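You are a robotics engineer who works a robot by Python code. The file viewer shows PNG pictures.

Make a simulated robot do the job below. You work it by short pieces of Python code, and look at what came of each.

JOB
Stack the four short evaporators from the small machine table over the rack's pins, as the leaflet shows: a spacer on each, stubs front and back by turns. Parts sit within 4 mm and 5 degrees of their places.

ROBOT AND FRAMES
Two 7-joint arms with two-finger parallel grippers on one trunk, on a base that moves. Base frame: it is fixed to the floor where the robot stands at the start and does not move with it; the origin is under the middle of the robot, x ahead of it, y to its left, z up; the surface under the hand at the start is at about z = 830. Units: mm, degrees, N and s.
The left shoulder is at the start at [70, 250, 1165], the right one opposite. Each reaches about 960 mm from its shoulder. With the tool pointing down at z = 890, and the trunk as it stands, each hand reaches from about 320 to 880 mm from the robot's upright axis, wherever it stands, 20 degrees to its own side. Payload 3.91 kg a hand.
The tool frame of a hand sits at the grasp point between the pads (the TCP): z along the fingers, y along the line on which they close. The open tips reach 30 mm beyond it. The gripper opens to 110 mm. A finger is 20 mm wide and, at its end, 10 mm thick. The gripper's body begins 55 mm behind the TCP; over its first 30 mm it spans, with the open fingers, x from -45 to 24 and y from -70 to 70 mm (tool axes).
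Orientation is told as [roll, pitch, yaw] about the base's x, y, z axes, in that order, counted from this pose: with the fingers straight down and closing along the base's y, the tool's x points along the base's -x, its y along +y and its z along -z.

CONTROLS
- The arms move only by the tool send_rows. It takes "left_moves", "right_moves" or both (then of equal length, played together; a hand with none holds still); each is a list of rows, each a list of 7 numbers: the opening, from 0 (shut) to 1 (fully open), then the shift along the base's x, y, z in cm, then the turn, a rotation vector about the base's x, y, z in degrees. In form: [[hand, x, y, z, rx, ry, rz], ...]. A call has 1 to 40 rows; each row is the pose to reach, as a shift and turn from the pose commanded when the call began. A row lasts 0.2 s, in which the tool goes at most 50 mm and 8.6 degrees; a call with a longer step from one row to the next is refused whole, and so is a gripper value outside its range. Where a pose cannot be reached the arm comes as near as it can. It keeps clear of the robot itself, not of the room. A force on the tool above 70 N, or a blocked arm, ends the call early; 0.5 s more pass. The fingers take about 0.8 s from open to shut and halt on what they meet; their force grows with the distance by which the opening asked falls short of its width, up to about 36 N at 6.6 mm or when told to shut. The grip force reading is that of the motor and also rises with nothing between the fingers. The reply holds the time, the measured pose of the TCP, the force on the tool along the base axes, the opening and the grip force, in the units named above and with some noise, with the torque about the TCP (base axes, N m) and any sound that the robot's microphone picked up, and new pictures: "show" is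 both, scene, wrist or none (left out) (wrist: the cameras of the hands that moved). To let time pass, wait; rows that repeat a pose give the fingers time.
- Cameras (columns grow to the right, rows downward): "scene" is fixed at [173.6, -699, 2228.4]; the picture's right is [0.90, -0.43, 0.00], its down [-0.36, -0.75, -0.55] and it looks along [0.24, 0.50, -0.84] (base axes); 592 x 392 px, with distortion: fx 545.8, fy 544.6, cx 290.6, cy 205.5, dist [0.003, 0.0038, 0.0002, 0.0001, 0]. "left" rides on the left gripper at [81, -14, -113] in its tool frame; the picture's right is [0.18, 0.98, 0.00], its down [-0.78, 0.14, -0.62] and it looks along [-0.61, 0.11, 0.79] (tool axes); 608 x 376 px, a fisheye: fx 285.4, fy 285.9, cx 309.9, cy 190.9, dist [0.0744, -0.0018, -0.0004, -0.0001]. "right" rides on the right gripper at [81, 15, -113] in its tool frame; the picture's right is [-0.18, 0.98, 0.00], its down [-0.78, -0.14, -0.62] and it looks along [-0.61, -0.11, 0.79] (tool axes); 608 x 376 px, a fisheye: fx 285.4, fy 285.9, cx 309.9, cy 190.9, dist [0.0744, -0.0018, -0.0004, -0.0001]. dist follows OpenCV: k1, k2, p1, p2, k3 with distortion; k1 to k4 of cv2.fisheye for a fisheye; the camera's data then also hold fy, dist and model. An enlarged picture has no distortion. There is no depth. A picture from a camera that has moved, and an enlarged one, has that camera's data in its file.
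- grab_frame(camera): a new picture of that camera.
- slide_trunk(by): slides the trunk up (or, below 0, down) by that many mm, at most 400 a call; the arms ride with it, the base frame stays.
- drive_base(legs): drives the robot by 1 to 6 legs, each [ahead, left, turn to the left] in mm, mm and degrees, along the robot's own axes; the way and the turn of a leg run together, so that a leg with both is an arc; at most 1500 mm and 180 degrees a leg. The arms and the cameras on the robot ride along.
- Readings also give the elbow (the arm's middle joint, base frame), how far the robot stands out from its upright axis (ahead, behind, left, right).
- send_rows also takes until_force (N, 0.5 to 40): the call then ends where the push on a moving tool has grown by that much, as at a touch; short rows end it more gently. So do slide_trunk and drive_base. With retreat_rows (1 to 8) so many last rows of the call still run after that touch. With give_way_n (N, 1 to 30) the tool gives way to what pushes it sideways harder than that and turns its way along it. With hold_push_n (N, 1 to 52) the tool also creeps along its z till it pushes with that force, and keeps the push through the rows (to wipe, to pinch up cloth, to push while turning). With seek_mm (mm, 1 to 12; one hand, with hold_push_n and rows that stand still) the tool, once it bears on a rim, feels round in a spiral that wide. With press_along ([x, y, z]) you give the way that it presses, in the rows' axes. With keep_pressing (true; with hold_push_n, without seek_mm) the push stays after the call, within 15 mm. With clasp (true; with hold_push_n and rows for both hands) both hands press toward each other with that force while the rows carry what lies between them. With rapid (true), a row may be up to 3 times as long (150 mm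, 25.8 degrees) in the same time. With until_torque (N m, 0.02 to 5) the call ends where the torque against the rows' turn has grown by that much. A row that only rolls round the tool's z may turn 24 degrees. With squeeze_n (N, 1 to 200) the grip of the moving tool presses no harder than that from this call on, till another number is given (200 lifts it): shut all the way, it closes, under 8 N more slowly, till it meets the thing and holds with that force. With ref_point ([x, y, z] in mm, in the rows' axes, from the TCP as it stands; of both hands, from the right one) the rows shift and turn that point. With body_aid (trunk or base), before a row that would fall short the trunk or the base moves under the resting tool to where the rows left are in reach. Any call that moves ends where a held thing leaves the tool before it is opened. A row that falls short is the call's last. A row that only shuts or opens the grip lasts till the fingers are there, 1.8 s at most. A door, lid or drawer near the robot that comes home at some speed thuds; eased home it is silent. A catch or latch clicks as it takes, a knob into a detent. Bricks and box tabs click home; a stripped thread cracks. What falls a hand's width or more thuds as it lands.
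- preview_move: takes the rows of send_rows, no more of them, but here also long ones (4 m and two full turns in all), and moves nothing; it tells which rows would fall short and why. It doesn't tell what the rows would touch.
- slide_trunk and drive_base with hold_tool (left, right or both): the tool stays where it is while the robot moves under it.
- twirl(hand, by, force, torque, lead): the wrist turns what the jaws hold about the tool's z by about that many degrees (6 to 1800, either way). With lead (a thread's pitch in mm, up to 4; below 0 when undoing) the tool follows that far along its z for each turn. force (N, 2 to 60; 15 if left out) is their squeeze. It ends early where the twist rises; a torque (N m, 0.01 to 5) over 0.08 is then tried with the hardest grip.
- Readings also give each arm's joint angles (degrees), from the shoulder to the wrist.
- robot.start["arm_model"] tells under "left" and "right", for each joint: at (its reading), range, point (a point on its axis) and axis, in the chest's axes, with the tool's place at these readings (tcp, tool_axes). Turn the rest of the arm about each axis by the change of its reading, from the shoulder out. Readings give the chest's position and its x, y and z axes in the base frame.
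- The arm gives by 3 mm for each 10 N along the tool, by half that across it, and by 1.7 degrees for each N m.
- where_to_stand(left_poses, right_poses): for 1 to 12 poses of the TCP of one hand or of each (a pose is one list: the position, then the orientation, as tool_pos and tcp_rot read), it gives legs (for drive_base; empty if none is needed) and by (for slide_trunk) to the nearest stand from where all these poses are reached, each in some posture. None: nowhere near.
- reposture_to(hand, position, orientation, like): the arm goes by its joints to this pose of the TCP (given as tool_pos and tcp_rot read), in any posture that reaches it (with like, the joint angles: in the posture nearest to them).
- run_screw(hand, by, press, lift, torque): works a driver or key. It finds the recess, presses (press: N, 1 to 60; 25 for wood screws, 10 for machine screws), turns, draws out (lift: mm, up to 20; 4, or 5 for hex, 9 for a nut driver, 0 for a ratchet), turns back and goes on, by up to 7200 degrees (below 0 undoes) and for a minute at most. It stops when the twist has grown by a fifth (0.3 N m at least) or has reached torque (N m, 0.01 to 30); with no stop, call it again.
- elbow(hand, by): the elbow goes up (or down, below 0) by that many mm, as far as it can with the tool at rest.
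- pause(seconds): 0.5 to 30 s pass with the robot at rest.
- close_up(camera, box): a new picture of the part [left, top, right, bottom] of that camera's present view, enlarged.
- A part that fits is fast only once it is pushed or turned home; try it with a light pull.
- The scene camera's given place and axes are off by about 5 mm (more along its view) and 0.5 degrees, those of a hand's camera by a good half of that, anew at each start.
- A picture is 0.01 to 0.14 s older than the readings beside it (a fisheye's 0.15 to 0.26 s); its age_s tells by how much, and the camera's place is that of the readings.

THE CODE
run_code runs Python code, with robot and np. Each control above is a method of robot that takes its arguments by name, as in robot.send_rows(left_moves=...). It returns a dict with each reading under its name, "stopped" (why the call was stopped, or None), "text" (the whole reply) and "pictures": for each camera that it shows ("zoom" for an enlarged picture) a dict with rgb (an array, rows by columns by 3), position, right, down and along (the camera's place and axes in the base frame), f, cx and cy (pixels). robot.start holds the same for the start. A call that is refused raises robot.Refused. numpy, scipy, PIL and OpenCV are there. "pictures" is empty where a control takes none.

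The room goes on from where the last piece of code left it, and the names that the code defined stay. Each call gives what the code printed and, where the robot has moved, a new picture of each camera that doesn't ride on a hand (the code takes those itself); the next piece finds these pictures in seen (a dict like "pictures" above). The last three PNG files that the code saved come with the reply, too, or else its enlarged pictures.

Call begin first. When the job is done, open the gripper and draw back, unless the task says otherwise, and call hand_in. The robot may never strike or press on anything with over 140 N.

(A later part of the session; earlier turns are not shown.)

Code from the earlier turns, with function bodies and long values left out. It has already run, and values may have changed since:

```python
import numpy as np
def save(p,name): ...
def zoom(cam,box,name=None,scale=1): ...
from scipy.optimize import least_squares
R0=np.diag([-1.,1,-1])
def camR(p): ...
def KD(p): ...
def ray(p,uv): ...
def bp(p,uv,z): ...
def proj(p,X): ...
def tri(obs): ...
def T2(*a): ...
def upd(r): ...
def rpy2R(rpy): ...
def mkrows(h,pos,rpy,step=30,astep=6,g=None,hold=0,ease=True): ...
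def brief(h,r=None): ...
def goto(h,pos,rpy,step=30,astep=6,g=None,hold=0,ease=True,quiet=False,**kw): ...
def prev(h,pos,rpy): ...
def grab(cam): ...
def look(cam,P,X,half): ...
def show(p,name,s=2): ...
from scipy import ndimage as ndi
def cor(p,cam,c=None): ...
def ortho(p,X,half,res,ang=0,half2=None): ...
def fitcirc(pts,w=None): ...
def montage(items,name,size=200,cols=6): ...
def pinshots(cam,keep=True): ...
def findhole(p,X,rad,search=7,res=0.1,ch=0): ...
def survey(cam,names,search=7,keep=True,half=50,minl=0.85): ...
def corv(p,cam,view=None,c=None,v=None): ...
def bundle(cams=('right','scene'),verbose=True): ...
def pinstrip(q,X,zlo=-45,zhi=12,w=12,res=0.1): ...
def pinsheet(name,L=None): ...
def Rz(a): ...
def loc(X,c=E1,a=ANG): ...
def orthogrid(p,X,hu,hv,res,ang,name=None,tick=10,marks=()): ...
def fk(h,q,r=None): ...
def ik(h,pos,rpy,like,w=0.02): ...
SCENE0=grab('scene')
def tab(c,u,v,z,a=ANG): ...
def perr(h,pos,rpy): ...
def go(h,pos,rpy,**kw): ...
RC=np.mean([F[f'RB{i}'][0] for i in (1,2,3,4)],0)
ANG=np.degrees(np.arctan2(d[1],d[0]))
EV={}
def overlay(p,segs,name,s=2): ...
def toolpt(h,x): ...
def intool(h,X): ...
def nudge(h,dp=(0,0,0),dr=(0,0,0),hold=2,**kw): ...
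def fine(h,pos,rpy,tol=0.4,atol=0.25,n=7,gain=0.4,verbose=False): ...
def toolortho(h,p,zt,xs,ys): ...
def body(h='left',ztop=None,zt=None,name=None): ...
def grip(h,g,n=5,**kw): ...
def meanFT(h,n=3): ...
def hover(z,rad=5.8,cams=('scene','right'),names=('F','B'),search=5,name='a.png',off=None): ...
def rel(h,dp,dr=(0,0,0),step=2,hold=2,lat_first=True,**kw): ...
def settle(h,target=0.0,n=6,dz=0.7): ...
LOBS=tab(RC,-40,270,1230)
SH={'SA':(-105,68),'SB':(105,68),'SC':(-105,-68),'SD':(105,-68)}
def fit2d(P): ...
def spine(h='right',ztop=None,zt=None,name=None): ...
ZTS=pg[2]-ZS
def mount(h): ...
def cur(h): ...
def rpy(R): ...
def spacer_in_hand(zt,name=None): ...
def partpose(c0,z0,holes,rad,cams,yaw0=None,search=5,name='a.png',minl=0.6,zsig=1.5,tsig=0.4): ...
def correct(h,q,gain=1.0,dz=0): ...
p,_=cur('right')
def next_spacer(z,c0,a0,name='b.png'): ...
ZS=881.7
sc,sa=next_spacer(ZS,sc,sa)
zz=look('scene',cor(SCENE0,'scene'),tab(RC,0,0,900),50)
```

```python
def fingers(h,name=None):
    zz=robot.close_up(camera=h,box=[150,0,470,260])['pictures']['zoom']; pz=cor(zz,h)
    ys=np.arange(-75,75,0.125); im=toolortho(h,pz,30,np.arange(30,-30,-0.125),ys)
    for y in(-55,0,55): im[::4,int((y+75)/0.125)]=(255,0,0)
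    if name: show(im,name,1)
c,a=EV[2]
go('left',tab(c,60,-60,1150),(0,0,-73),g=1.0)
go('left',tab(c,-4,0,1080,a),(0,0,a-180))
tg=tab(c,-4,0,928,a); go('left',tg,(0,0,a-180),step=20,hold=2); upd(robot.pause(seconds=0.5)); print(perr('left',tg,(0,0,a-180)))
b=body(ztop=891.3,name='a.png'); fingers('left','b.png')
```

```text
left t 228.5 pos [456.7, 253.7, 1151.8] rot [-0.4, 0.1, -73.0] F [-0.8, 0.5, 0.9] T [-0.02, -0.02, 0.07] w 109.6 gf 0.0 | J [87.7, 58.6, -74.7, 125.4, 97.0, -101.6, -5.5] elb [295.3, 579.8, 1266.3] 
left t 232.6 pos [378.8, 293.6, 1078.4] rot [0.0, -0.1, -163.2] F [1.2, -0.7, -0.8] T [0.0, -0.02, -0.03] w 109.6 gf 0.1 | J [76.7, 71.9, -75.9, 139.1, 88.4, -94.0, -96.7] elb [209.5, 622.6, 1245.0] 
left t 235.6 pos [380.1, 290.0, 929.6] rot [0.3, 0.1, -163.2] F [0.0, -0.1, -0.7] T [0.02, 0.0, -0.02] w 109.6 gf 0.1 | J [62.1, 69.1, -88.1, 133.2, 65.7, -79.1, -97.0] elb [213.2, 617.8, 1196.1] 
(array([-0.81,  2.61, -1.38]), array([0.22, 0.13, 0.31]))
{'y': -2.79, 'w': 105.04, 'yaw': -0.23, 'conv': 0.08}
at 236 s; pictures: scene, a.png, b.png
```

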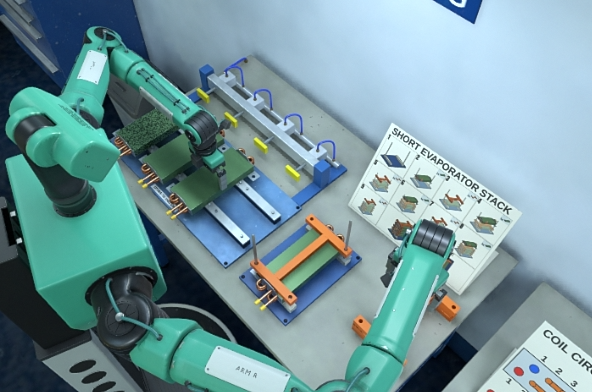

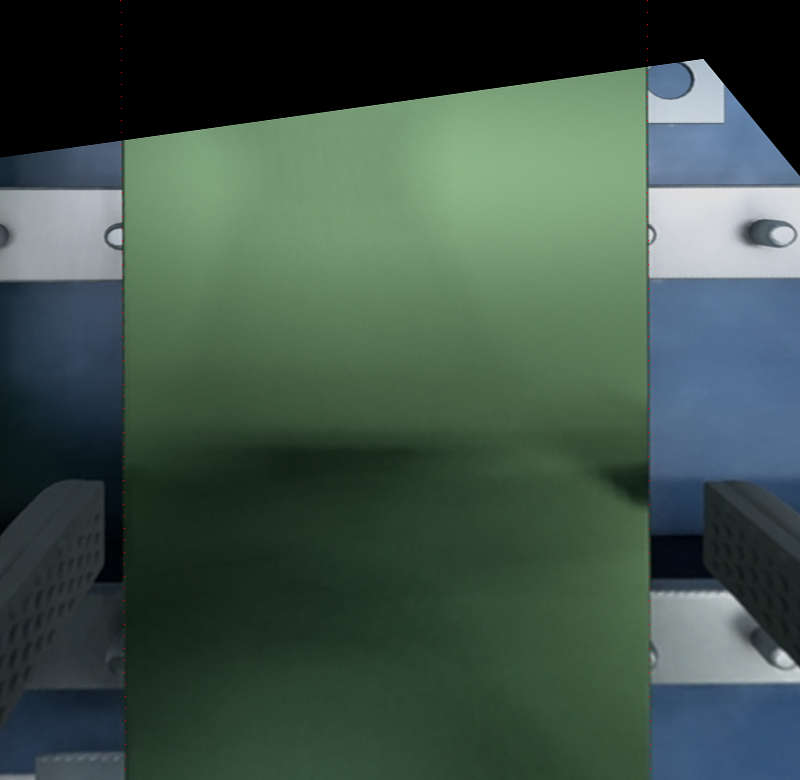

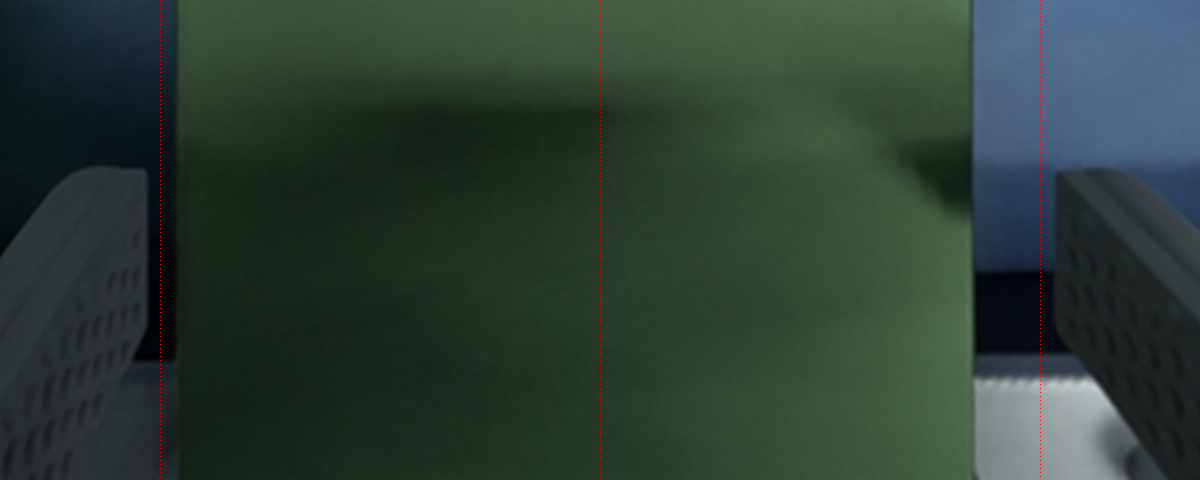

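```python
YF={'left':0.25,'right':0.2}
def center(h,meas,tgt,yaw,n=5,tol=0.7,gain=0.7):
    for i in range(n):
        m=meas(); p,R=cur(h); RT=R@R0; ey=m['y']-YF[h]
        dp,dr=perr(h,tgt,(0,0,yaw)); ex=dp@RT[:,0]
        if abs(ey)<tol and abs(ex)<1.3 and np.abs(dr).max()<0.45: return m
        assert abs(ey)<6
        nudge(h,gain*(ey*RT[:,1]+ex*RT[:,0]),gain*dr); upd(robot.pause(seconds=0.5))
    return meas()
b=center('left',lambda:body(ztop=891.3),tg,a-180); print(perr('left',tg,(0,0,a-180)))
assert abs(b['y']-YF['left'])<1.5
r=rel('left',(0,0,886-cur('left')[0][2]),step=4,until_force=5); upd(robot.pause(seconds=0.5))
b=body(ztop=891.3,name='a.png'); print(cur('left')[0],rpy(cur('left')[1]))
zz=look('scene',cor(SCENE0,'scene'),c,45); show(zz,'b.png',1.5)
```

```text
{'y': -2.79, 'w': 105.04, 'yaw': -0.24, 'conv': 0.08}
{'y': -0.98, 'w': 104.28, 'yaw': 0.27, 'conv': 0.11}
{'y': 0.12, 'w': 104.72, 'yaw': 0.27, 'conv': -0.1}
(array([ 0.51,  0.23, -0.77]), array([-0.1 ,  0.28, -0.28]))
left t 241.3 pos [377.9, 294.4, 886.6] rot [-0.1, 0.3, -162.8] F [0.1, 0.4, -1.1] T [0.02, -0.01, 0.02] w 109.6 gf 0.1 | J [57.9, 67.5, -90.3, 129.9, 60.2, -75.6, -96.4] elb [214.6, 613.8, 1179.7] 
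{'y': 0.22, 'w': 105.01, 'yaw': 0.28, 'conv': -0.13}
[378.22 291.83 887.14] [   0.03    0.19 -162.79]
at 242 s; pictures: scene, a.png, b.png
```

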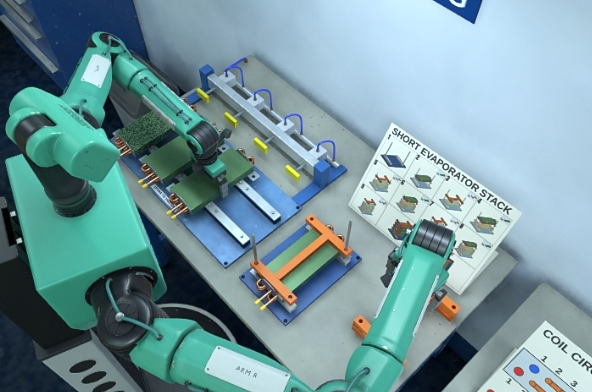

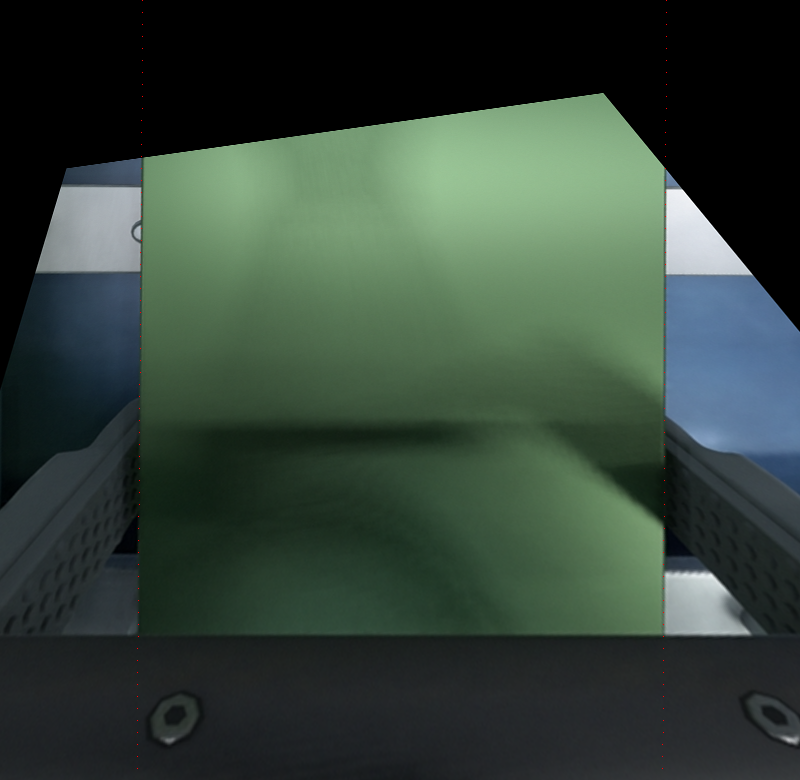

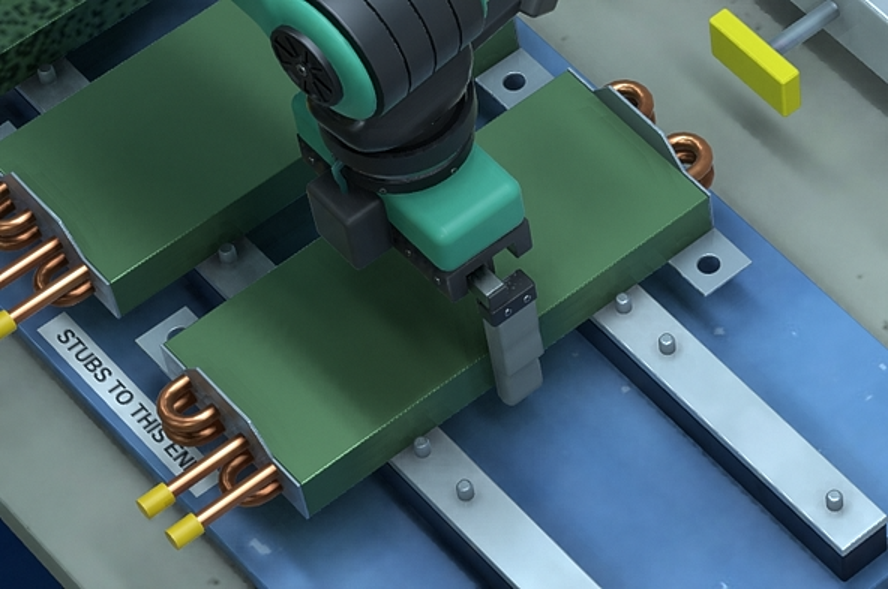

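```python
grip('left',0.0,squeeze_n=28); upd(robot.pause(seconds=0.5))
pg,Rg=cur('left'); IH=intool('left',c); print('centre in tool',IH)
r=rel('left',(0,0,30),step=5,until_force=20); f,t=meanFT('left',2); print(f,t); assert -4.5<f[2]<-2 and not r['stopped']
b=body(zt=pg[2]-891.3)
go('left',(pg[0],pg[1],1020),(0,0,a-180),step=25)
go('left',(470,200,1130),(0,0,a-180),step=25)
go('left',(470,200,1130),(0,0,a-90),astep=5)
go('left',(470,200,1130),(0,0,ANG),astep=5)
b=body(zt=pg[2]-891.3)
tg=tab(RC,IH[0],-b['y'],1130); go('left',tg,(0,0,ANG),step=20)
tg[2]=1084; go('left',tg,(0,0,ANG),step=10,hold=2); upd(robot.pause(seconds=0.5)); print(perr('left',tg,(0,0,ANG)))
res=hover(cur('left')[0][2]-IH[2],cams=('scene',))
```

```text
left t 243.3 pos [377.7, 294.3, 886.7] rot [-0.1, 0.3, -162.6] F [-0.4, 0.4, 3.2] T [0.35, 0.0, 0.13] w 105.9 gf 26.1 | J [57.9, 67.5, -90.2, 130.0, 60.2, -75.6, -96.4] elb [214.6, 613.8, 1179.7] 
centre in tool [ 5.45  0.27 21.53]
left t 245.5 pos [378.5, 294.0, 916.0] rot [-0.1, 0.2, -162.8] F [-0.5, -0.2, -2.8] T [0.02, 0.01, -0.01] w 105.9 gf 25.3 | J [60.2, 68.8, -88.2, 132.4, 63.8, -78.5, -96.6] elb [213.1, 612.0, 1192.7] 
[-0.07 -0.21 -3.23] [-0.03  0.02  0.  ]
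{'y': -0.06, 'w': 104.98, 'yaw': 0.16, 'conv': -0.09}
left t 248.3 pos [376.2, 294.4, 1019.8] rot [-0.2, 0.2, -162.8] F [0.5, -0.7, -2.9] T [0.01, 0.02, 0.01] w 105.9 gf 26.2 | J [71.7, 72.0, -81.8, 138.7, 79.0, -88.2, -96.3] elb [202.6, 627.8, 1228.2] 
left t 250.6 pos [469.1, 200.9, 1129.6] rot [0.0, 0.2, -163.2] F [1.3, 0.4, -3.2] T [0.02, 0.01, 0.0] w 105.9 gf 25.7 | J [84.7, 49.8, -75.1, 123.6, 92.7, -100.9, -89.7] elb [339.6, 543.0, 1252.3] 
left t 255.3 pos [470.3, 201.2, 1130.8] rot [0.1, -0.2, -73.2] F [-1.0, 0.6, -2.5] T [-0.05, 0.02, 0.0] w 105.9 gf 25.4 | J [86.2, 50.2, -76.9, 123.5, 93.2, -99.7, 0.1] elb [341.6, 546.4, 1256.5] 
left t 259.9 pos [469.7, 201.6, 1131.7] rot [0.0, 0.4, 16.9] F [0.3, 0.1, -2.4] T [-0.01, -0.02, 0.01] w 105.9 gf 25.5 | J [86.2, 50.4, -77.7, 123.4, 93.4, -99.1, 89.9] elb [341.8, 546.0, 1264.1] 
{'y': -0.36, 'w': 104.56, 'yaw': 0.38, 'conv': 0.83}
left t 263.8 pos [512.3, -70.2, 1132.1] rot [0.4, -0.1, 17.5] F [0.2, -0.6, -3.4] T [-0.01, 0.0, 0.0] w 105.9 gf 25.7 | J [89.0, 9.2, -81.3, 96.6, 89.7, -98.8, 104.7] elb [471.1, 294.6, 1269.0] 
left t 266.3 pos [509.4, -68.3, 1084.6] rot [-0.2, -0.1, 16.9] F [0.2, -1.2, -3.0] T [0.01, 0.01, 0.01] w 105.9 gf 25.8 | J [84.4, 10.1, -84.3, 97.9, 84.7, -95.1, 104.1] elb [464.8, 302.1, 1244.1] 
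(array([ 1.17, -0.36,  0.85]), array([0.25, 0.09, 0.08]))
scene F hole-pin u,v [0.63 0.91] r 5.80 inl 0.75
scene B hole-pin u,v [0.66 0.04] r 5.83 inl 1.00
at 267 s; pictures: scene, a.png
```

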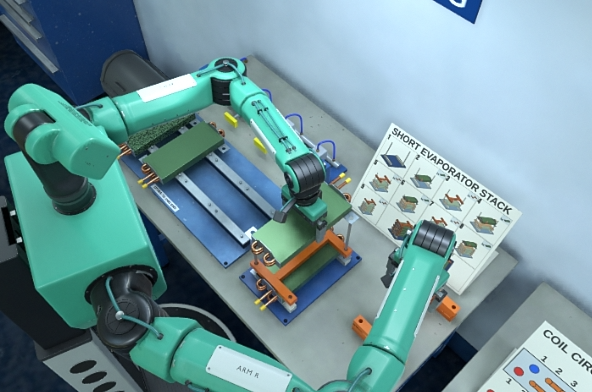

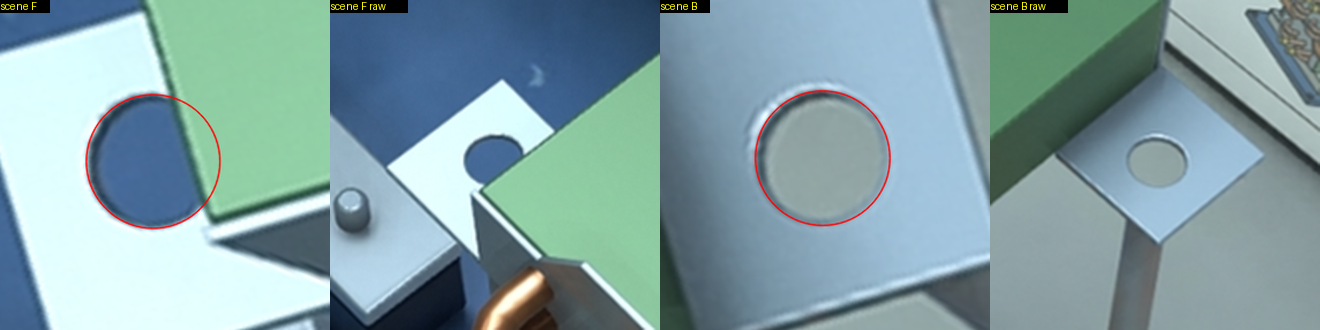

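```python
r=rel('left',Rz(ANG)@[-0.2,0,-27],step=2.5,until_force=4); print(meanFT('left',1),cur('left')[0],rpy(cur('left')[1]))
res=hover(cur('left')[0][2]-IH[2],cams=('scene',))
```

```text
left t 269.6 pos [508.8, -68.0, 1057.5] rot [-0.2, -0.1, 16.9] F [0.1, 1.0, -3.5] T [-0.04, -0.05, 0.04] w 105.9 gf 25.6 | J [82.2, 10.3, -85.8, 97.8, 82.4, -93.4, 103.8] elb [465.4, 301.8, 1226.4] 
(array([-0.32, -0.16, -2.88]), array([-0.02,  0.03, -0.01])) [ 509.21  -68.93 1056.82] [-0.32 -0.14 16.88]
scene F hole-pin u,v [0.79 1.5 ] r 5.87 inl 0.65
scene B hole-pin u,v [0.95 0.78] r 5.84 inl 0.76
at 270 s; pictures: scene, a.png
```

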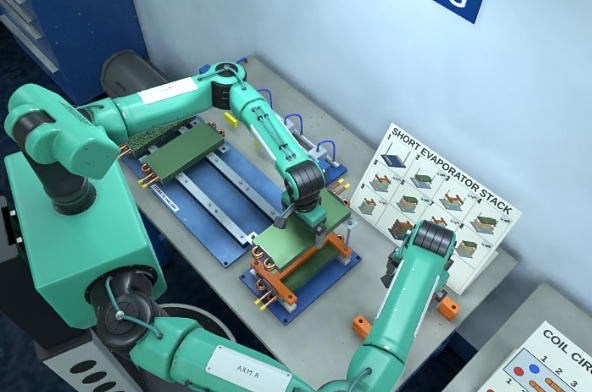

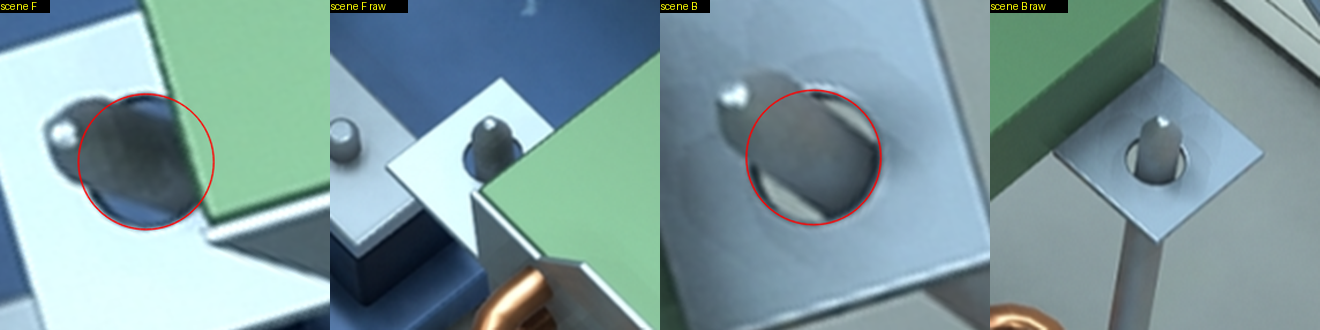

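```python
r=rel('left',Rz(ANG)@[-0.3,-0.5,-116],dr=(0.15,0.05,0.08),step=4.5,until_force=5); print(meanFT('left',1),cur('left')[0],rpy(cur('left')[1]))
res=hover(cur('left')[0][2]-IH[2]+0.7,cams=('scene',))
```

```text
left t 276.0 pos [508.7, -69.3, 941.5] rot [-0.1, 0.0, 16.9] F [-0.3, 0.7, -3.5] T [0.02, -0.01, 0.0] w 105.9 gf 25.7 | J [73.5, 9.8, -92.7, 93.6, 73.1, -85.4, 101.7] elb [449.1, 297.7, 1168.4] 
(array([ 0.29,  0.09, -3.63]), array([ 0.03, -0.02, -0.01])) [508.55 -69.39 939.62] [-0.09 -0.03 16.93]
scene F hole-pin u,v [-0.05  0.81] r 5.87 inl 0.68
scene B hole-pin u,v [-0.25 -0.08] r 5.75 inl 0.83
at 276 s; pictures: scene, a.png
```

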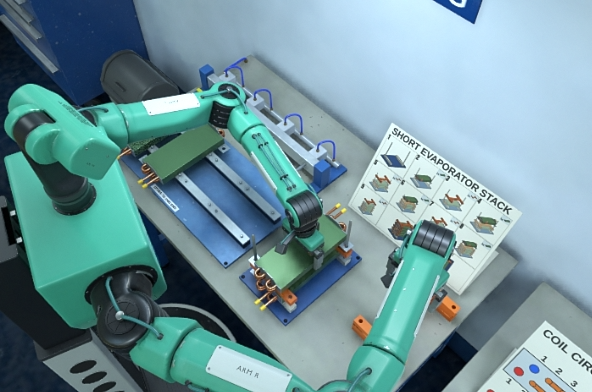

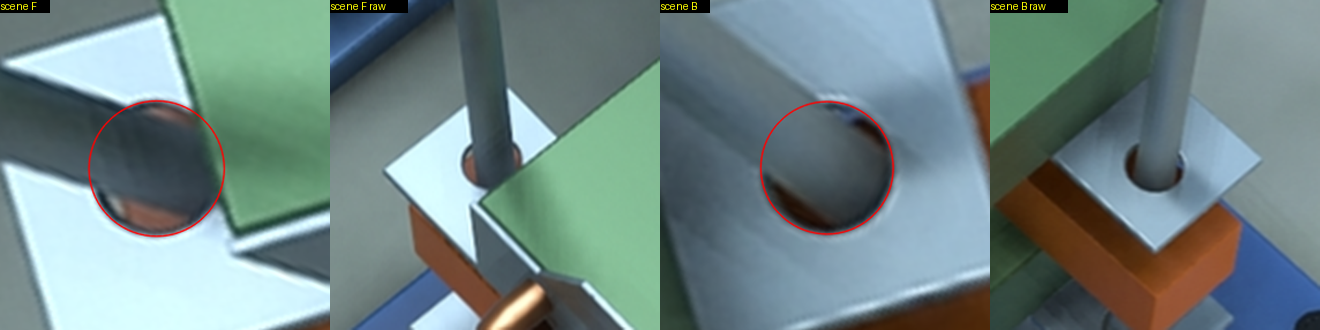

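```python
r=rel('left',Rz(ANG)@[0.3,-0.2,-25],step=1.2,until_force=4); print(settle('left',-0.6,dz=0.6),cur('left')[0],rpy(cur('left')[1]))
res=hover(900.0,cams=('scene',))
```

```text
left t 280.8 pos [509.8, -68.1, 921.7] rot [-0.1, 0.2, 16.9] F [0.2, 0.4, -2.6] T [0.01, -0.08, 0.05] w 105.9 gf 25.6 | J [72.7, 9.5, -94.0, 92.2, 72.5, -83.7, 101.1] elb [448.4, 296.9, 1157.9] STOP:stopped in row 19 (left hand): the force on the tool changed by as much as was asked; the commanded pose now lies on the row's line, as far along as the tool got
z [509.43 -69.57 921.76] [-0.3   0.43 -3.16] [ 0.01  0.03 -0.05]
z [509.41 -69.69 921.75] [ 0.48  0.27 -2.9 ] [0.01 0.   0.02]
z [509.67 -69.2  921.18] [-0.41  0.3  -0.61] [-0.21 -0.02 -0.02]
z [510.07 -69.38 921.15] [-0.86  0.    2.58] [ 0.04 -0.01 -0.06]
True [510.07 -69.38 921.15] [-0.16  0.22 16.84]
scene F hole-pin u,v [1.34 0.94] r 5.86 inl 0.72
scene B hole-pin u,v [ 0.79 -0.49] r 5.74 inl 0.81
at 284 s; pictures: scene, a.png
```

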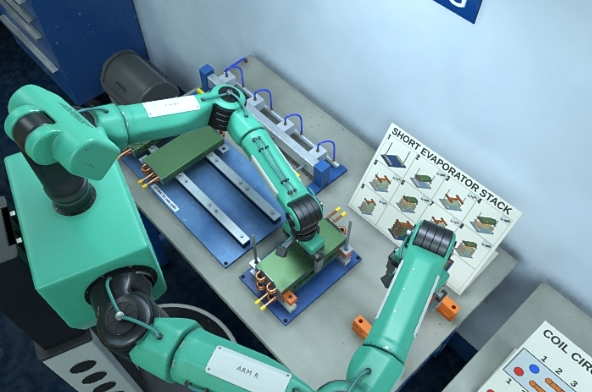

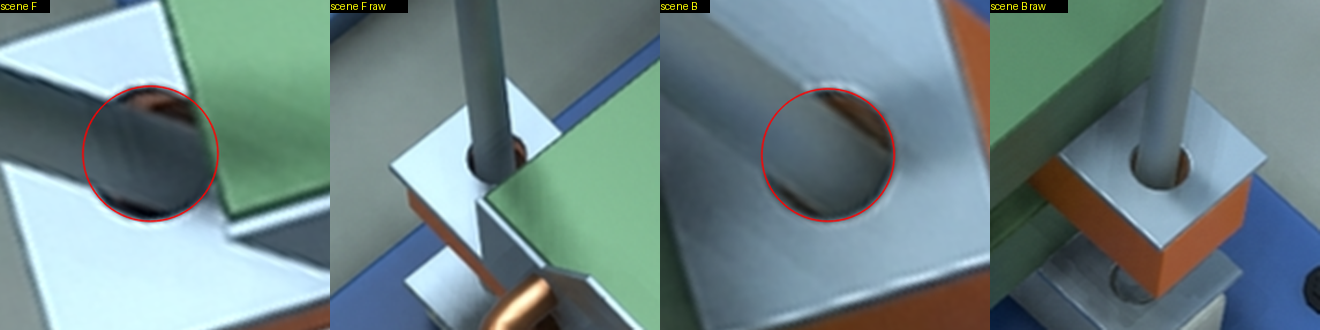

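```python
def release_left():
    grip('left',1.0,n=4)
    r=rel('left',(0,0,45),step=5,until_force=8); assert not r['stopped']
    p,_=cur('left'); go('left',(p[0],p[1],1200),(0,0,ANG),step=20,quiet=True)
    go('left',LOBS,(0,0,ANG),g=0.15)
release_left()
res=hover(900.0,cams=('scene',),name='c.png')
def approach_spacer():
    go('right',tab(sc,0,0,ZS+100,sa),(0,0,sa),g=0.45,quiet=True)
    tg=tab(sc,0,0,ZS+38,sa); go('right',tg,(0,0,sa),step=15,hold=2); upd(robot.pause(seconds=0.5))
    s=center('right',lambda:spine(ztop=ZS),tg,sa,tol=0.9); assert abs(s['y'])<2.5
    r=rel('right',(0,0,ZS+14.5-cur('right')[0][2]),step=4,until_force=5); assert not r['stopped']; upd(robot.pause(seconds=0.5))
    print(cur('right')[0],rpy(cur('right')[1])); return spacer_in_hand(cur('right')[0][2]-ZS,'a.png')
approach_spacer()
```

```text
left t 285.8 pos [510.9, -69.1, 923.6] rot [-0.1, 0.3, 16.9] F [0.6, 0.3, 0.6] T [0.03, 0.01, 0.0] w 110.0 gf 0.1 | J [72.7, 9.5, -93.9, 92.1, 72.6, -83.8, 101.0] elb [448.4, 294.6, 1157.3] 
left t 288.2 pos [509.9, -70.4, 965.9] rot [-0.1, 0.3, 16.9] F [-0.8, 0.1, 0.5] T [0.02, 0.03, 0.02] w 110.0 gf 0.1 | J [75.4, 9.9, -91.0, 94.6, 75.4, -87.4, 101.9] elb [453.9, 298.7, 1179.9] 
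left t 295.4 pos [389.2, 174.0, 1230.1] rot [-0.3, 0.0, 17.1] F [0.7, -0.1, -0.5] T [0.01, 0.01, 0.02] w 17.0 gf 0.0 | J [100.4, 48.1, -74.4, 131.9, 110.8, -102.0, 104.1] elb [346.5, 536.2, 1334.0] 
scene F hole-pin u,v [1.55 0.49] r 5.87 inl 0.67
scene B hole-pin u,v [ 1.18 -0.66] r 5.79 inl 0.83
right t 299.7 pos [684.2, -335.7, 919.5] rot [-0.1, 0.5, 16.2] F [0.8, -1.0, 0.0] T [0.01, 0.03, 0.01] w 50.2 gf 0.1 | J [80.7, 42.5, -101.1, 73.9, -92.1, 71.7, -163.8] elb [376.4, -505.7, 1230.3] 
{'y': 1.79, 'w': 24.39, 'yaw': -0.87, 'conv': -1.73}
{'y': 0.5, 'w': 24.61, 'yaw': -0.83, 'conv': -1.65}
right t 303.1 pos [682.1, -333.9, 896.3] rot [0.0, -0.2, 16.2] F [-0.1, -0.4, -0.4] T [-0.01, 0.01, 0.01] w 50.2 gf 0.0 | J [78.7, 42.0, -101.3, 73.1, -93.1, 69.1, -163.7] elb [372.9, -502.9, 1217.8] 
[ 682.37 -335.32  896.01] [-0.06 -0.41 16.2 ]
{'y': 0.37, 'w': 24.73, 'yaw': -0.83, 'conv': -1.66}
in hand x -0.90 y 0.37 yaw -0.83
at 304 s; pictures: scene, c.png, a.png
```

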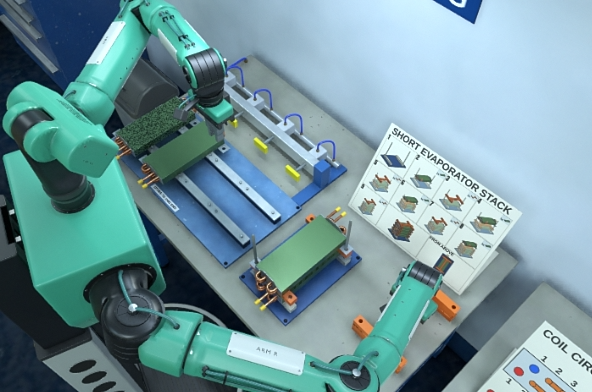

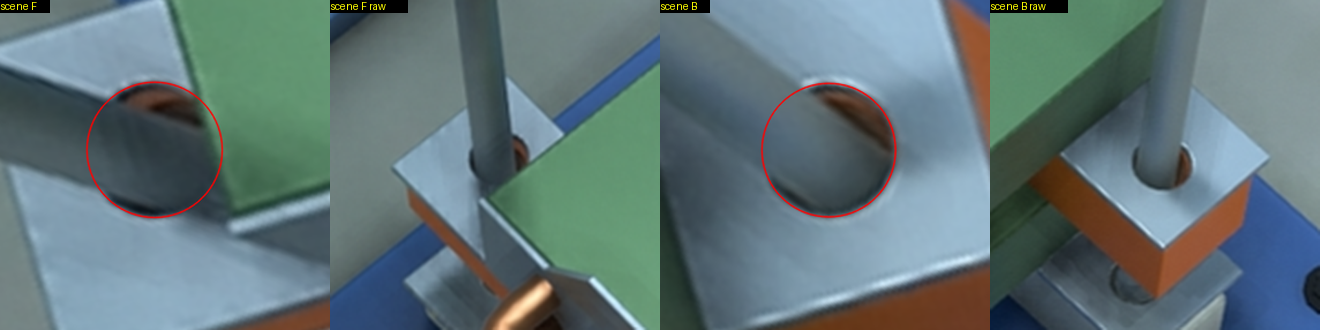

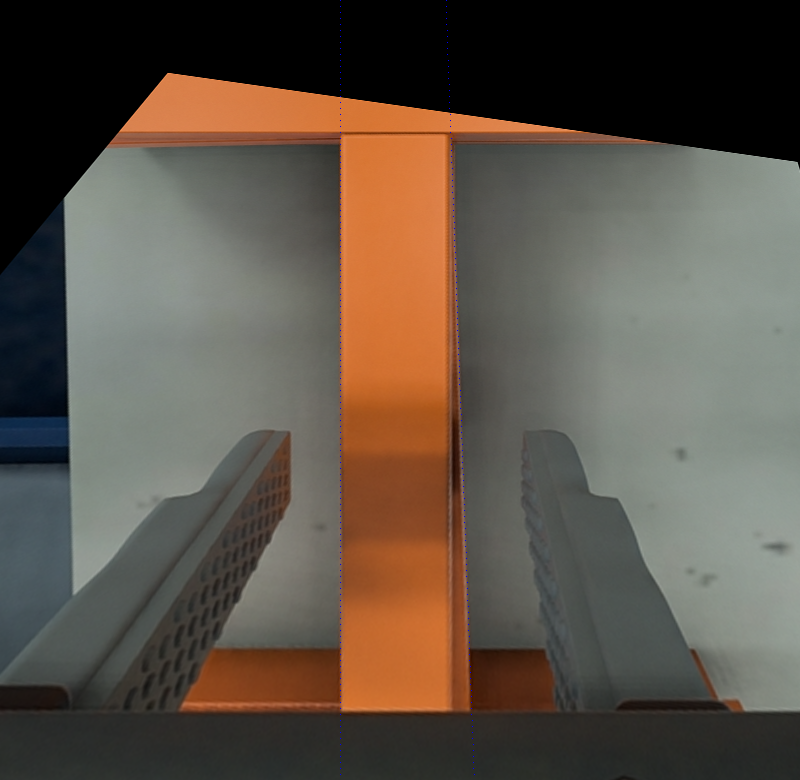

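```python
_spine=spine
def spine(h='right',ztop=None,zt=None,name=None):
    zz=robot.close_up(camera=h,box=[150,0,470,260])['pictures']['zoom']; pz=cor(zz,h)
    if zt is None: zt=cur(h)[0][2]-ztop
    xs=np.arange(125,-70,-0.25); ys=np.arange(-80,80,0.2)
    im=toolortho(h,pz,zt,xs,ys); f=im.astype(np.float32)
    gr=ndi.gaussian_filter(f[...,0]-f[...,2]*0.8,(4,1.2)); d=np.gradient(gr,axis=1)
    m=np.where(np.abs(ys+11)<5)[0]; rows=np.where((xs<85)&(xs>25))[0]
    e=ys[m][(d[np.ix_(rows,m)]).argmax(1)]
    q=least_squares(lambda q:q[0]+q[1]*xs[rows]-e,[np.median(e),0],loss='cauchy',f_scale=0.2).x
    for o in(0,21.8):
        for x in range(0,len(xs),6): im[x,int(np.clip(round((q[0]+o+q[1]*xs[x]+80)/0.2),0,len(ys)-1))]=(0,0,255)
    out=dict(y=q[0]+10.9,yaw=np.degrees(q[1]),pz=pz)
    if name: show(im,name,1)
    print({k:round(float(v),2) for k,v in out.items() if k!='pz'}); return out
def carry_spacer():
    global ZTS
    grip('right',0.0,squeeze_n=30); upd(robot.pause(seconds=0.5))
    pg,Rg=cur('right'); ZTS=pg[2]-ZS
    r=rel('right',(0,0,30),step=4,until_force=15); f,t=meanFT('right',3); print(f,t); assert -2.4<f[2]<-0.9 and not r['stopped']
    go('right',(pg[0],pg[1],1130),(0,0,sa),step=25,quiet=True)
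    ih=spacer_in_hand(14.2,'b.png'); assert abs(ih[0])<4.5 and abs(ih[1])<3
    tg=tab(RC,ih[0],-ih[1]+1,1130); go('right',tg,(0,0,ANG),step=20,quiet=True)
    tg[2]=1095; go('right',tg,(0,0,ANG),step=8,hold=2); upd(robot.pause(seconds=0.5))
    for i in range(4):
        q=partpose(RC,cur('right')[0][2]-14.2,SH,5.6,('scene','left'))
        if np.abs(q[:2]).max()<0.7 and np.abs(q[3:]).max()<0.35: break
        assert np.abs(q[:2]).max()<6
        correct('right',q,0.6)
    return q
q=carry_spacer()
```

```text
right t 305.6 pos [683.0, -334.3, 897.1] rot [0.0, -0.1, 16.2] F [0.0, 0.6, 0.2] T [0.02, 0.0, 0.01] w 21.3 gf 27.8 | J [78.7, 41.9, -101.2, 72.8, -92.9, 69.3, -164.0] elb [376.0, -500.9, 1219.3] 
right t 308.3 pos [681.9, -334.6, 925.6] rot [0.1, 0.0, 16.2] F [-0.4, 0.1, -1.6] T [-0.02, 0.05, 0.01] w 21.3 gf 28.2 | J [81.0, 43.1, -100.5, 75.0, -92.3, 72.0, -163.3] elb [371.8, -508.3, 1233.2] 
[-0.06  0.01 -1.48] [-0.01 -0.02  0.  ]
{'y': 0.29, 'yaw': -0.16}
in hand x -0.30 y 0.29 yaw -0.16
right t 319.0 pos [504.1, -69.5, 1095.0] rot [-0.1, 0.0, 17.1] F [-0.4, -0.6, -1.5] T [-0.02, 0.0, -0.01] w 21.3 gf 28.2 | J [96.3, 29.7, -97.0, 111.8, -86.6, 84.5, -115.5] elb [425.8, -431.8, 1322.9] 
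   scene SA [0.39 1.59]
   scene SC [0.71 1.6 ]
   scene SD [0.81 1.64]
   left SB [2.13 1.71]
   left SC [1.38 0.3 ]
   left SD [2.55 0.72]
pose vs rack u,v,z [   0.64    1.61 1080.91] rpy [-0.05 -0.01  0.11] n 6 maxres 2.4
 tool [ 504.31  -72.95 1094.91] [-0.19 -0.05 17.12] [504.3, -70.3, 1095.8] [-0.1, 0.0, 17.1]
   scene SA [-0.48  0.77]
   scene SC [-0.18  0.8 ]
   scene SD [-0.14  0.82]
   left SB [1.1  1.16]
   left SC [ 0.56 -0.06]
   left SD [1.29 0.18]
pose vs rack u,v,z [  -0.17    0.88 1080.72] rpy [-0.06 -0.03  0.08] n 6 maxres 2.2
 tool [ 505.31  -72.88 1094.97] [-0.14 -0.17 17.12] [504.5, -71.1, 1096.5] [-0.1, 0.0, 17.1]
   scene SA [0.01 0.01]
   scene SC [0.31 0.08]
   scene SD [0.29 0.13]
   left SB [1.44 0.82]
   left SC [ 1.17 -0.25]
   left SD [1.75 0.1 ]
pose vs rack u,v,z [   0.44    0.3  1080.45] rpy [-0.04 -0.02  0.1 ] n 6 maxres 2.2
at 322 s; pictures: scene, b.png, a.png
```

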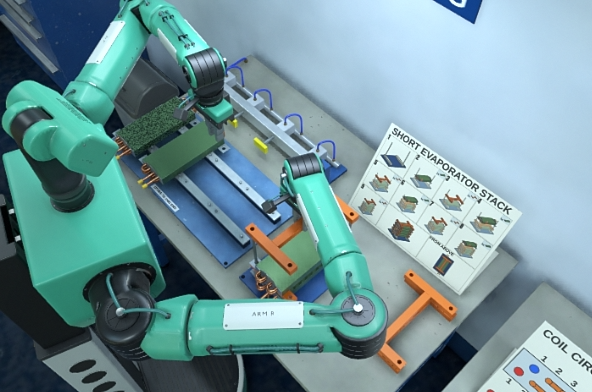

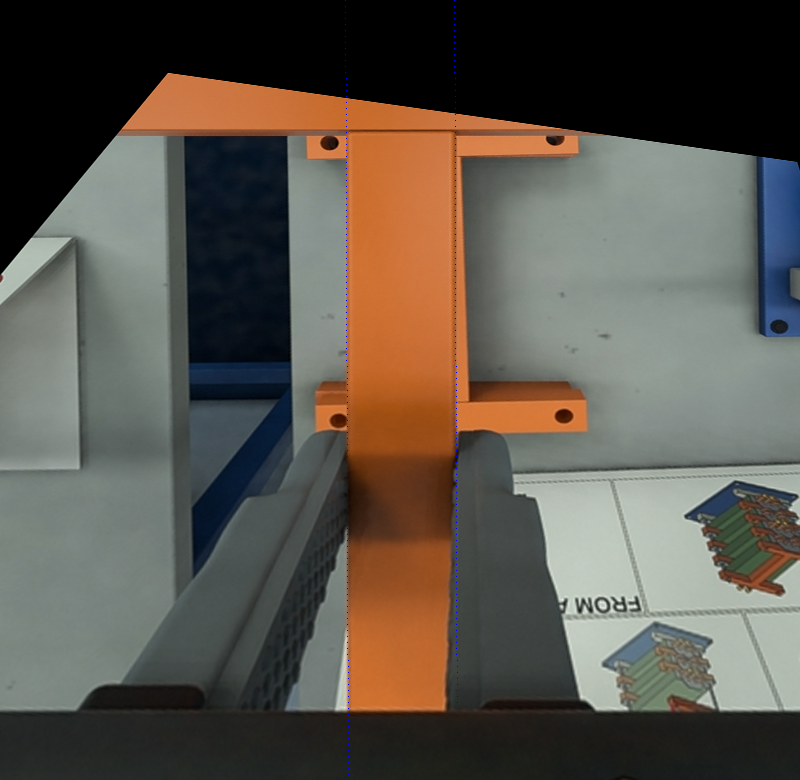

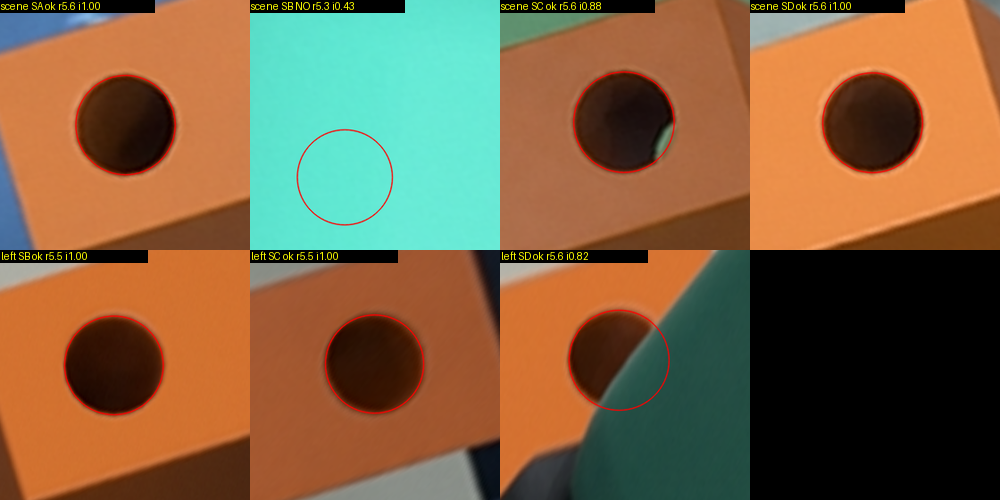

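```python
def seat_spacer(q,ztop,du=0):
    z=q[2]
    if ztop+19<1030:
        r=rel('right',(0,0,1040-z),step=2.5,until_force=4); assert not r['stopped']; upd(robot.pause(seconds=0.5))
        q=partpose(RC,cur('right')[0][2]-14.2,SH,5.6,('scene','left'),name='b.png'); assert np.abs(q[:2]).max()<1.6
        r=rel('right',Rz(ANG)@[(du-q[0])*.5,-q[1]*.5,ztop+19-q[2]],step=4.5,until_force=5); assert not r['stopped']
    else:
        r=rel('right',(0,0,ztop+16-z),step=2,until_force=4); assert not r['stopped']
    upd(robot.pause(seconds=0.5))
    q=partpose(RC,cur('right')[0][2]-14.2,SH,5.6,('scene','left'),name='b.png'); assert np.abs(q[:2]).max()<1.6
    r=rel('right',Rz(ANG)@[(du-q[0])*.5,-q[1]*.5,ztop-6-q[2]],step=1.2,until_force=3); print(settle('right',-0.4,dz=0.6))
    return partpose(RC,cur('right')[0][2]-14.2,SH,5.6,('scene','left'))
q=seat_spacer(q,946,du=0.5)
```

```text
right t 325.9 pos [503.6, -70.3, 1056.4] rot [-0.2, 0.0, 17.1] F [0.4, -0.3, -1.4] T [-0.01, 0.06, 0.02] w 21.3 gf 28.2 | J [92.8, 29.6, -99.2, 111.6, -90.9, 81.9, -115.2] elb [426.5, -428.1, 1299.8] 
   scene SA [-0.29  0.3 ]
   scene SC [-0.01  0.31]
   scene SD [0.05 0.38]
   left SB [1.15 1.18]
   left SD [1.38 0.34]
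pose vs rack u,v,z [   0.3    0.7 1040.1] rpy [-0.01 -0.21  0.02] n 5 maxres 2.1
right t 330.4 pos [503.9, -70.9, 980.5] rot [-0.1, 0.0, 17.1] F [-0.4, 0.0, -1.6] T [0.02, 0.0, -0.02] w 21.3 gf 27.8 | J [86.3, 28.7, -103.2, 109.4, -98.5, 77.1, -115.1] elb [428.1, -424.3, 1256.6] 
   scene SA [-0.81 -0.47]
   scene SC [-0.7 -0.5]
   scene SD [-0.78 -0.35]
   left SB [0.23 1.26]
   left SD [0.58 1.09]
pose vs rack u,v,z [  0.02   0.34 964.62] rpy [ 0.13 -0.23  0.03] n 5 maxres 2.5
right t 335.4 pos [505.1, -71.6, 959.4] rot [0.0, -0.1, 17.2] F [0.0, -0.2, -0.2] T [0.06, -0.05, -0.01] w 21.3 gf 27.9 | J [85.3, 28.3, -104.9, 108.4, -100.0, 75.1, -115.2] elb [429.7, -423.0, 1248.3] STOP:stopped in row 20 (right hand): the force on the tool changed by as much as was asked; the commanded pose now lies on the row's line, as far along as the tool got
z [504.43 -74.01 961.32] [-0.03 -0.16 -0.03] [ 0.14 -0.14 -0.04]
True
   scene SA [-0.34 -1.19]
   scene SC [-0.11 -1.03]
   scene SD [-0.07 -0.88]
   left SB [1.23 0.85]
   left SD [1.46 0.48]
pose vs rack u,v,z [  0.72  -0.14 945.08] rpy [ 0.02 -0.33  0.02] n 5 maxres 2.8
at 336 s; pictures: scene, b.png, a.png
```

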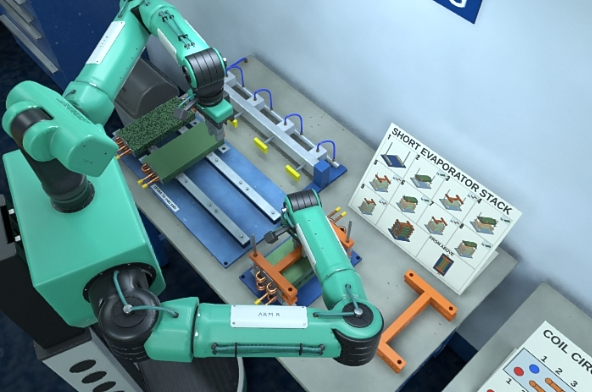

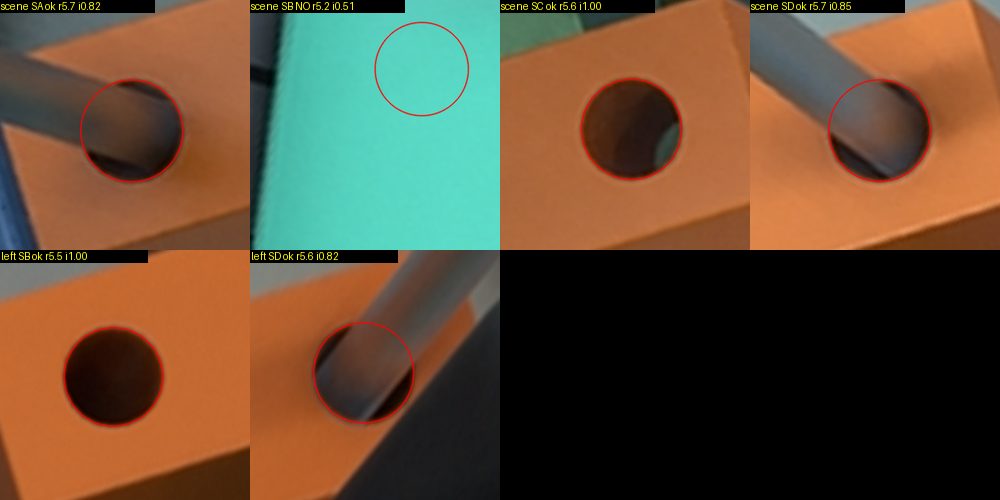

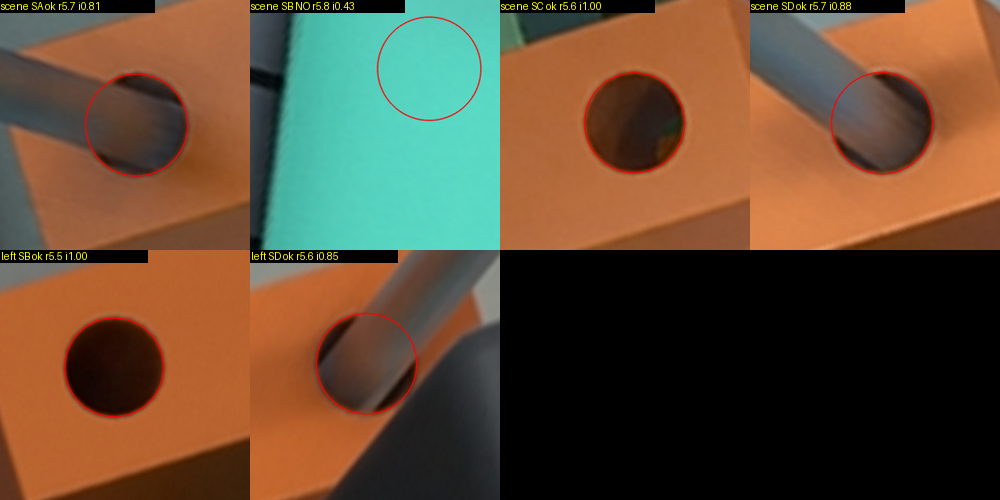

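```python
def release_right():
    grip('right',0.45,n=4)
    r=rel('right',(0,0,40),step=5,until_force=6); assert not r['stopped']
    p,_=cur('right'); go('right',(p[0],p[1],1150),(0,0,ANG),step=20,quiet=True)
    go('right',tab(sc,-50,0,1130,sa),(0,0,sa),g=1.0,hold=2); upd(robot.pause(seconds=0.5))
release_right()
ZS=861.7; sc,sa=next_spacer(ZS,sc,17.0)
zz=look('scene',cor(SCENE0,'scene'),tab(RC,0,0,930),50); show(zz,'c.png',2)
c,a=EV[3]
go('left',tab(c,70,-130,1120),(0,0,a),g=1.0)
go('left',tab(c,-4,0,1050,a),(0,0,a))
tg=tab(c,-4,0,928,a); go('left',tg,(0,0,a),step=20,hold=2); upd(robot.pause(seconds=0.5))
b=center('left',lambda:body(ztop=891.3),tg,a); print(perr('left',tg,(0,0,a)))
assert abs(b['y']-YF['left'])<1.5
r=rel('left',(0,0,886-cur('left')[0][2]),step=4,until_force=5); upd(robot.pause(seconds=0.5))
b=body(ztop=891.3,name='a.png'); print(cur('left')[0],rpy(cur('left')[1]))
```

```text
right t 337.1 pos [504.7, -71.2, 959.4] rot [-0.2, 0.0, 17.1] F [-0.1, 0.3, 1.4] T [0.02, -0.01, 0.01] w 49.5 gf 0.0 | J [85.3, 28.1, -104.9, 108.4, -99.9, 75.3, -115.0] elb [431.6, -420.8, 1247.6] 
right t 339.4 pos [503.9, -71.8, 1000.5] rot [-0.4, 0.0, 17.1] F [-0.8, 0.8, -0.9] T [-0.01, 0.03, 0.04] w 49.5 gf 0.0 | J [88.5, 28.9, -102.5, 110.1, -96.2, 78.3, -115.1] elb [429.1, -426.2, 1272.3] 
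right t 345.5 pos [635.7, -347.7, 1131.3] rot [-0.1, 0.1, 16.4] F [-0.1, 0.3, 0.0] T [-0.02, 0.01, -0.01] w 109.9 gf 0.0 | J [98.7, 52.8, -96.1, 90.5, -84.9, 90.6, -158.8] elb [326.5, -554.1, 1317.5] 
spacer [ 683.95 -334.82] 17.69778183846957 err 0.4085041449691289 ['SA', 'SB', 'SC', 'SD']
left t 348.8 pos [444.7, 333.7, 1120.6] rot [-0.2, 0.1, 17.2] F [0.3, -0.1, 0.2] T [-0.01, 0.01, 0.0] w 109.6 gf 0.1 | J [85.4, 72.0, -79.0, 126.9, 92.9, -95.9, 72.1] elb [215.2, 623.5, 1270.6] 
left t 350.9 pos [338.5, 436.9, 1052.4] rot [0.1, 0.0, 16.5] F [-0.3, 0.5, 0.2] T [-0.03, -0.02, 0.0] w 109.6 gf 0.1 | J [75.4, 98.1, -83.8, 136.3, 85.1, -82.7, 55.2] elb [31.9, 647.8, 1292.7] 
left t 353.2 pos [337.2, 436.8, 928.7] rot [0.2, 0.4, 17.2] F [-0.9, -0.5, -0.4] T [-0.02, -0.01, 0.0] w 109.6 gf 0.1 | J [62.8, 92.0, -93.8, 130.5, 69.5, -66.4, 60.0] elb [76.0, 649.5, 1277.0] 
{'y': 0.26, 'w': 105.09, 'yaw': 0.26, 'conv': 0.04}
(array([ 0.66,  0.75, -1.4 ]), array([-0.03, -0.17, -0.22]))
left t 356.5 pos [337.1, 436.1, 885.9] rot [0.2, 0.4, 17.2] F [0.0, 0.6, -0.4] T [0.0, 0.01, -0.01] w 109.6 gf 0.1 | J [58.8, 88.5, -96.3, 126.7, 64.7, -61.5, 62.0] elb [95.1, 650.2, 1263.3] 
{'y': 0.57, 'w': 104.5, 'yaw': 0.27, 'conv': 0.13}
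[337.9  435.79 885.63] [ 0.07  0.13 17.14]
at 357 s; pictures: scene, b.png, c.png, a.png
```

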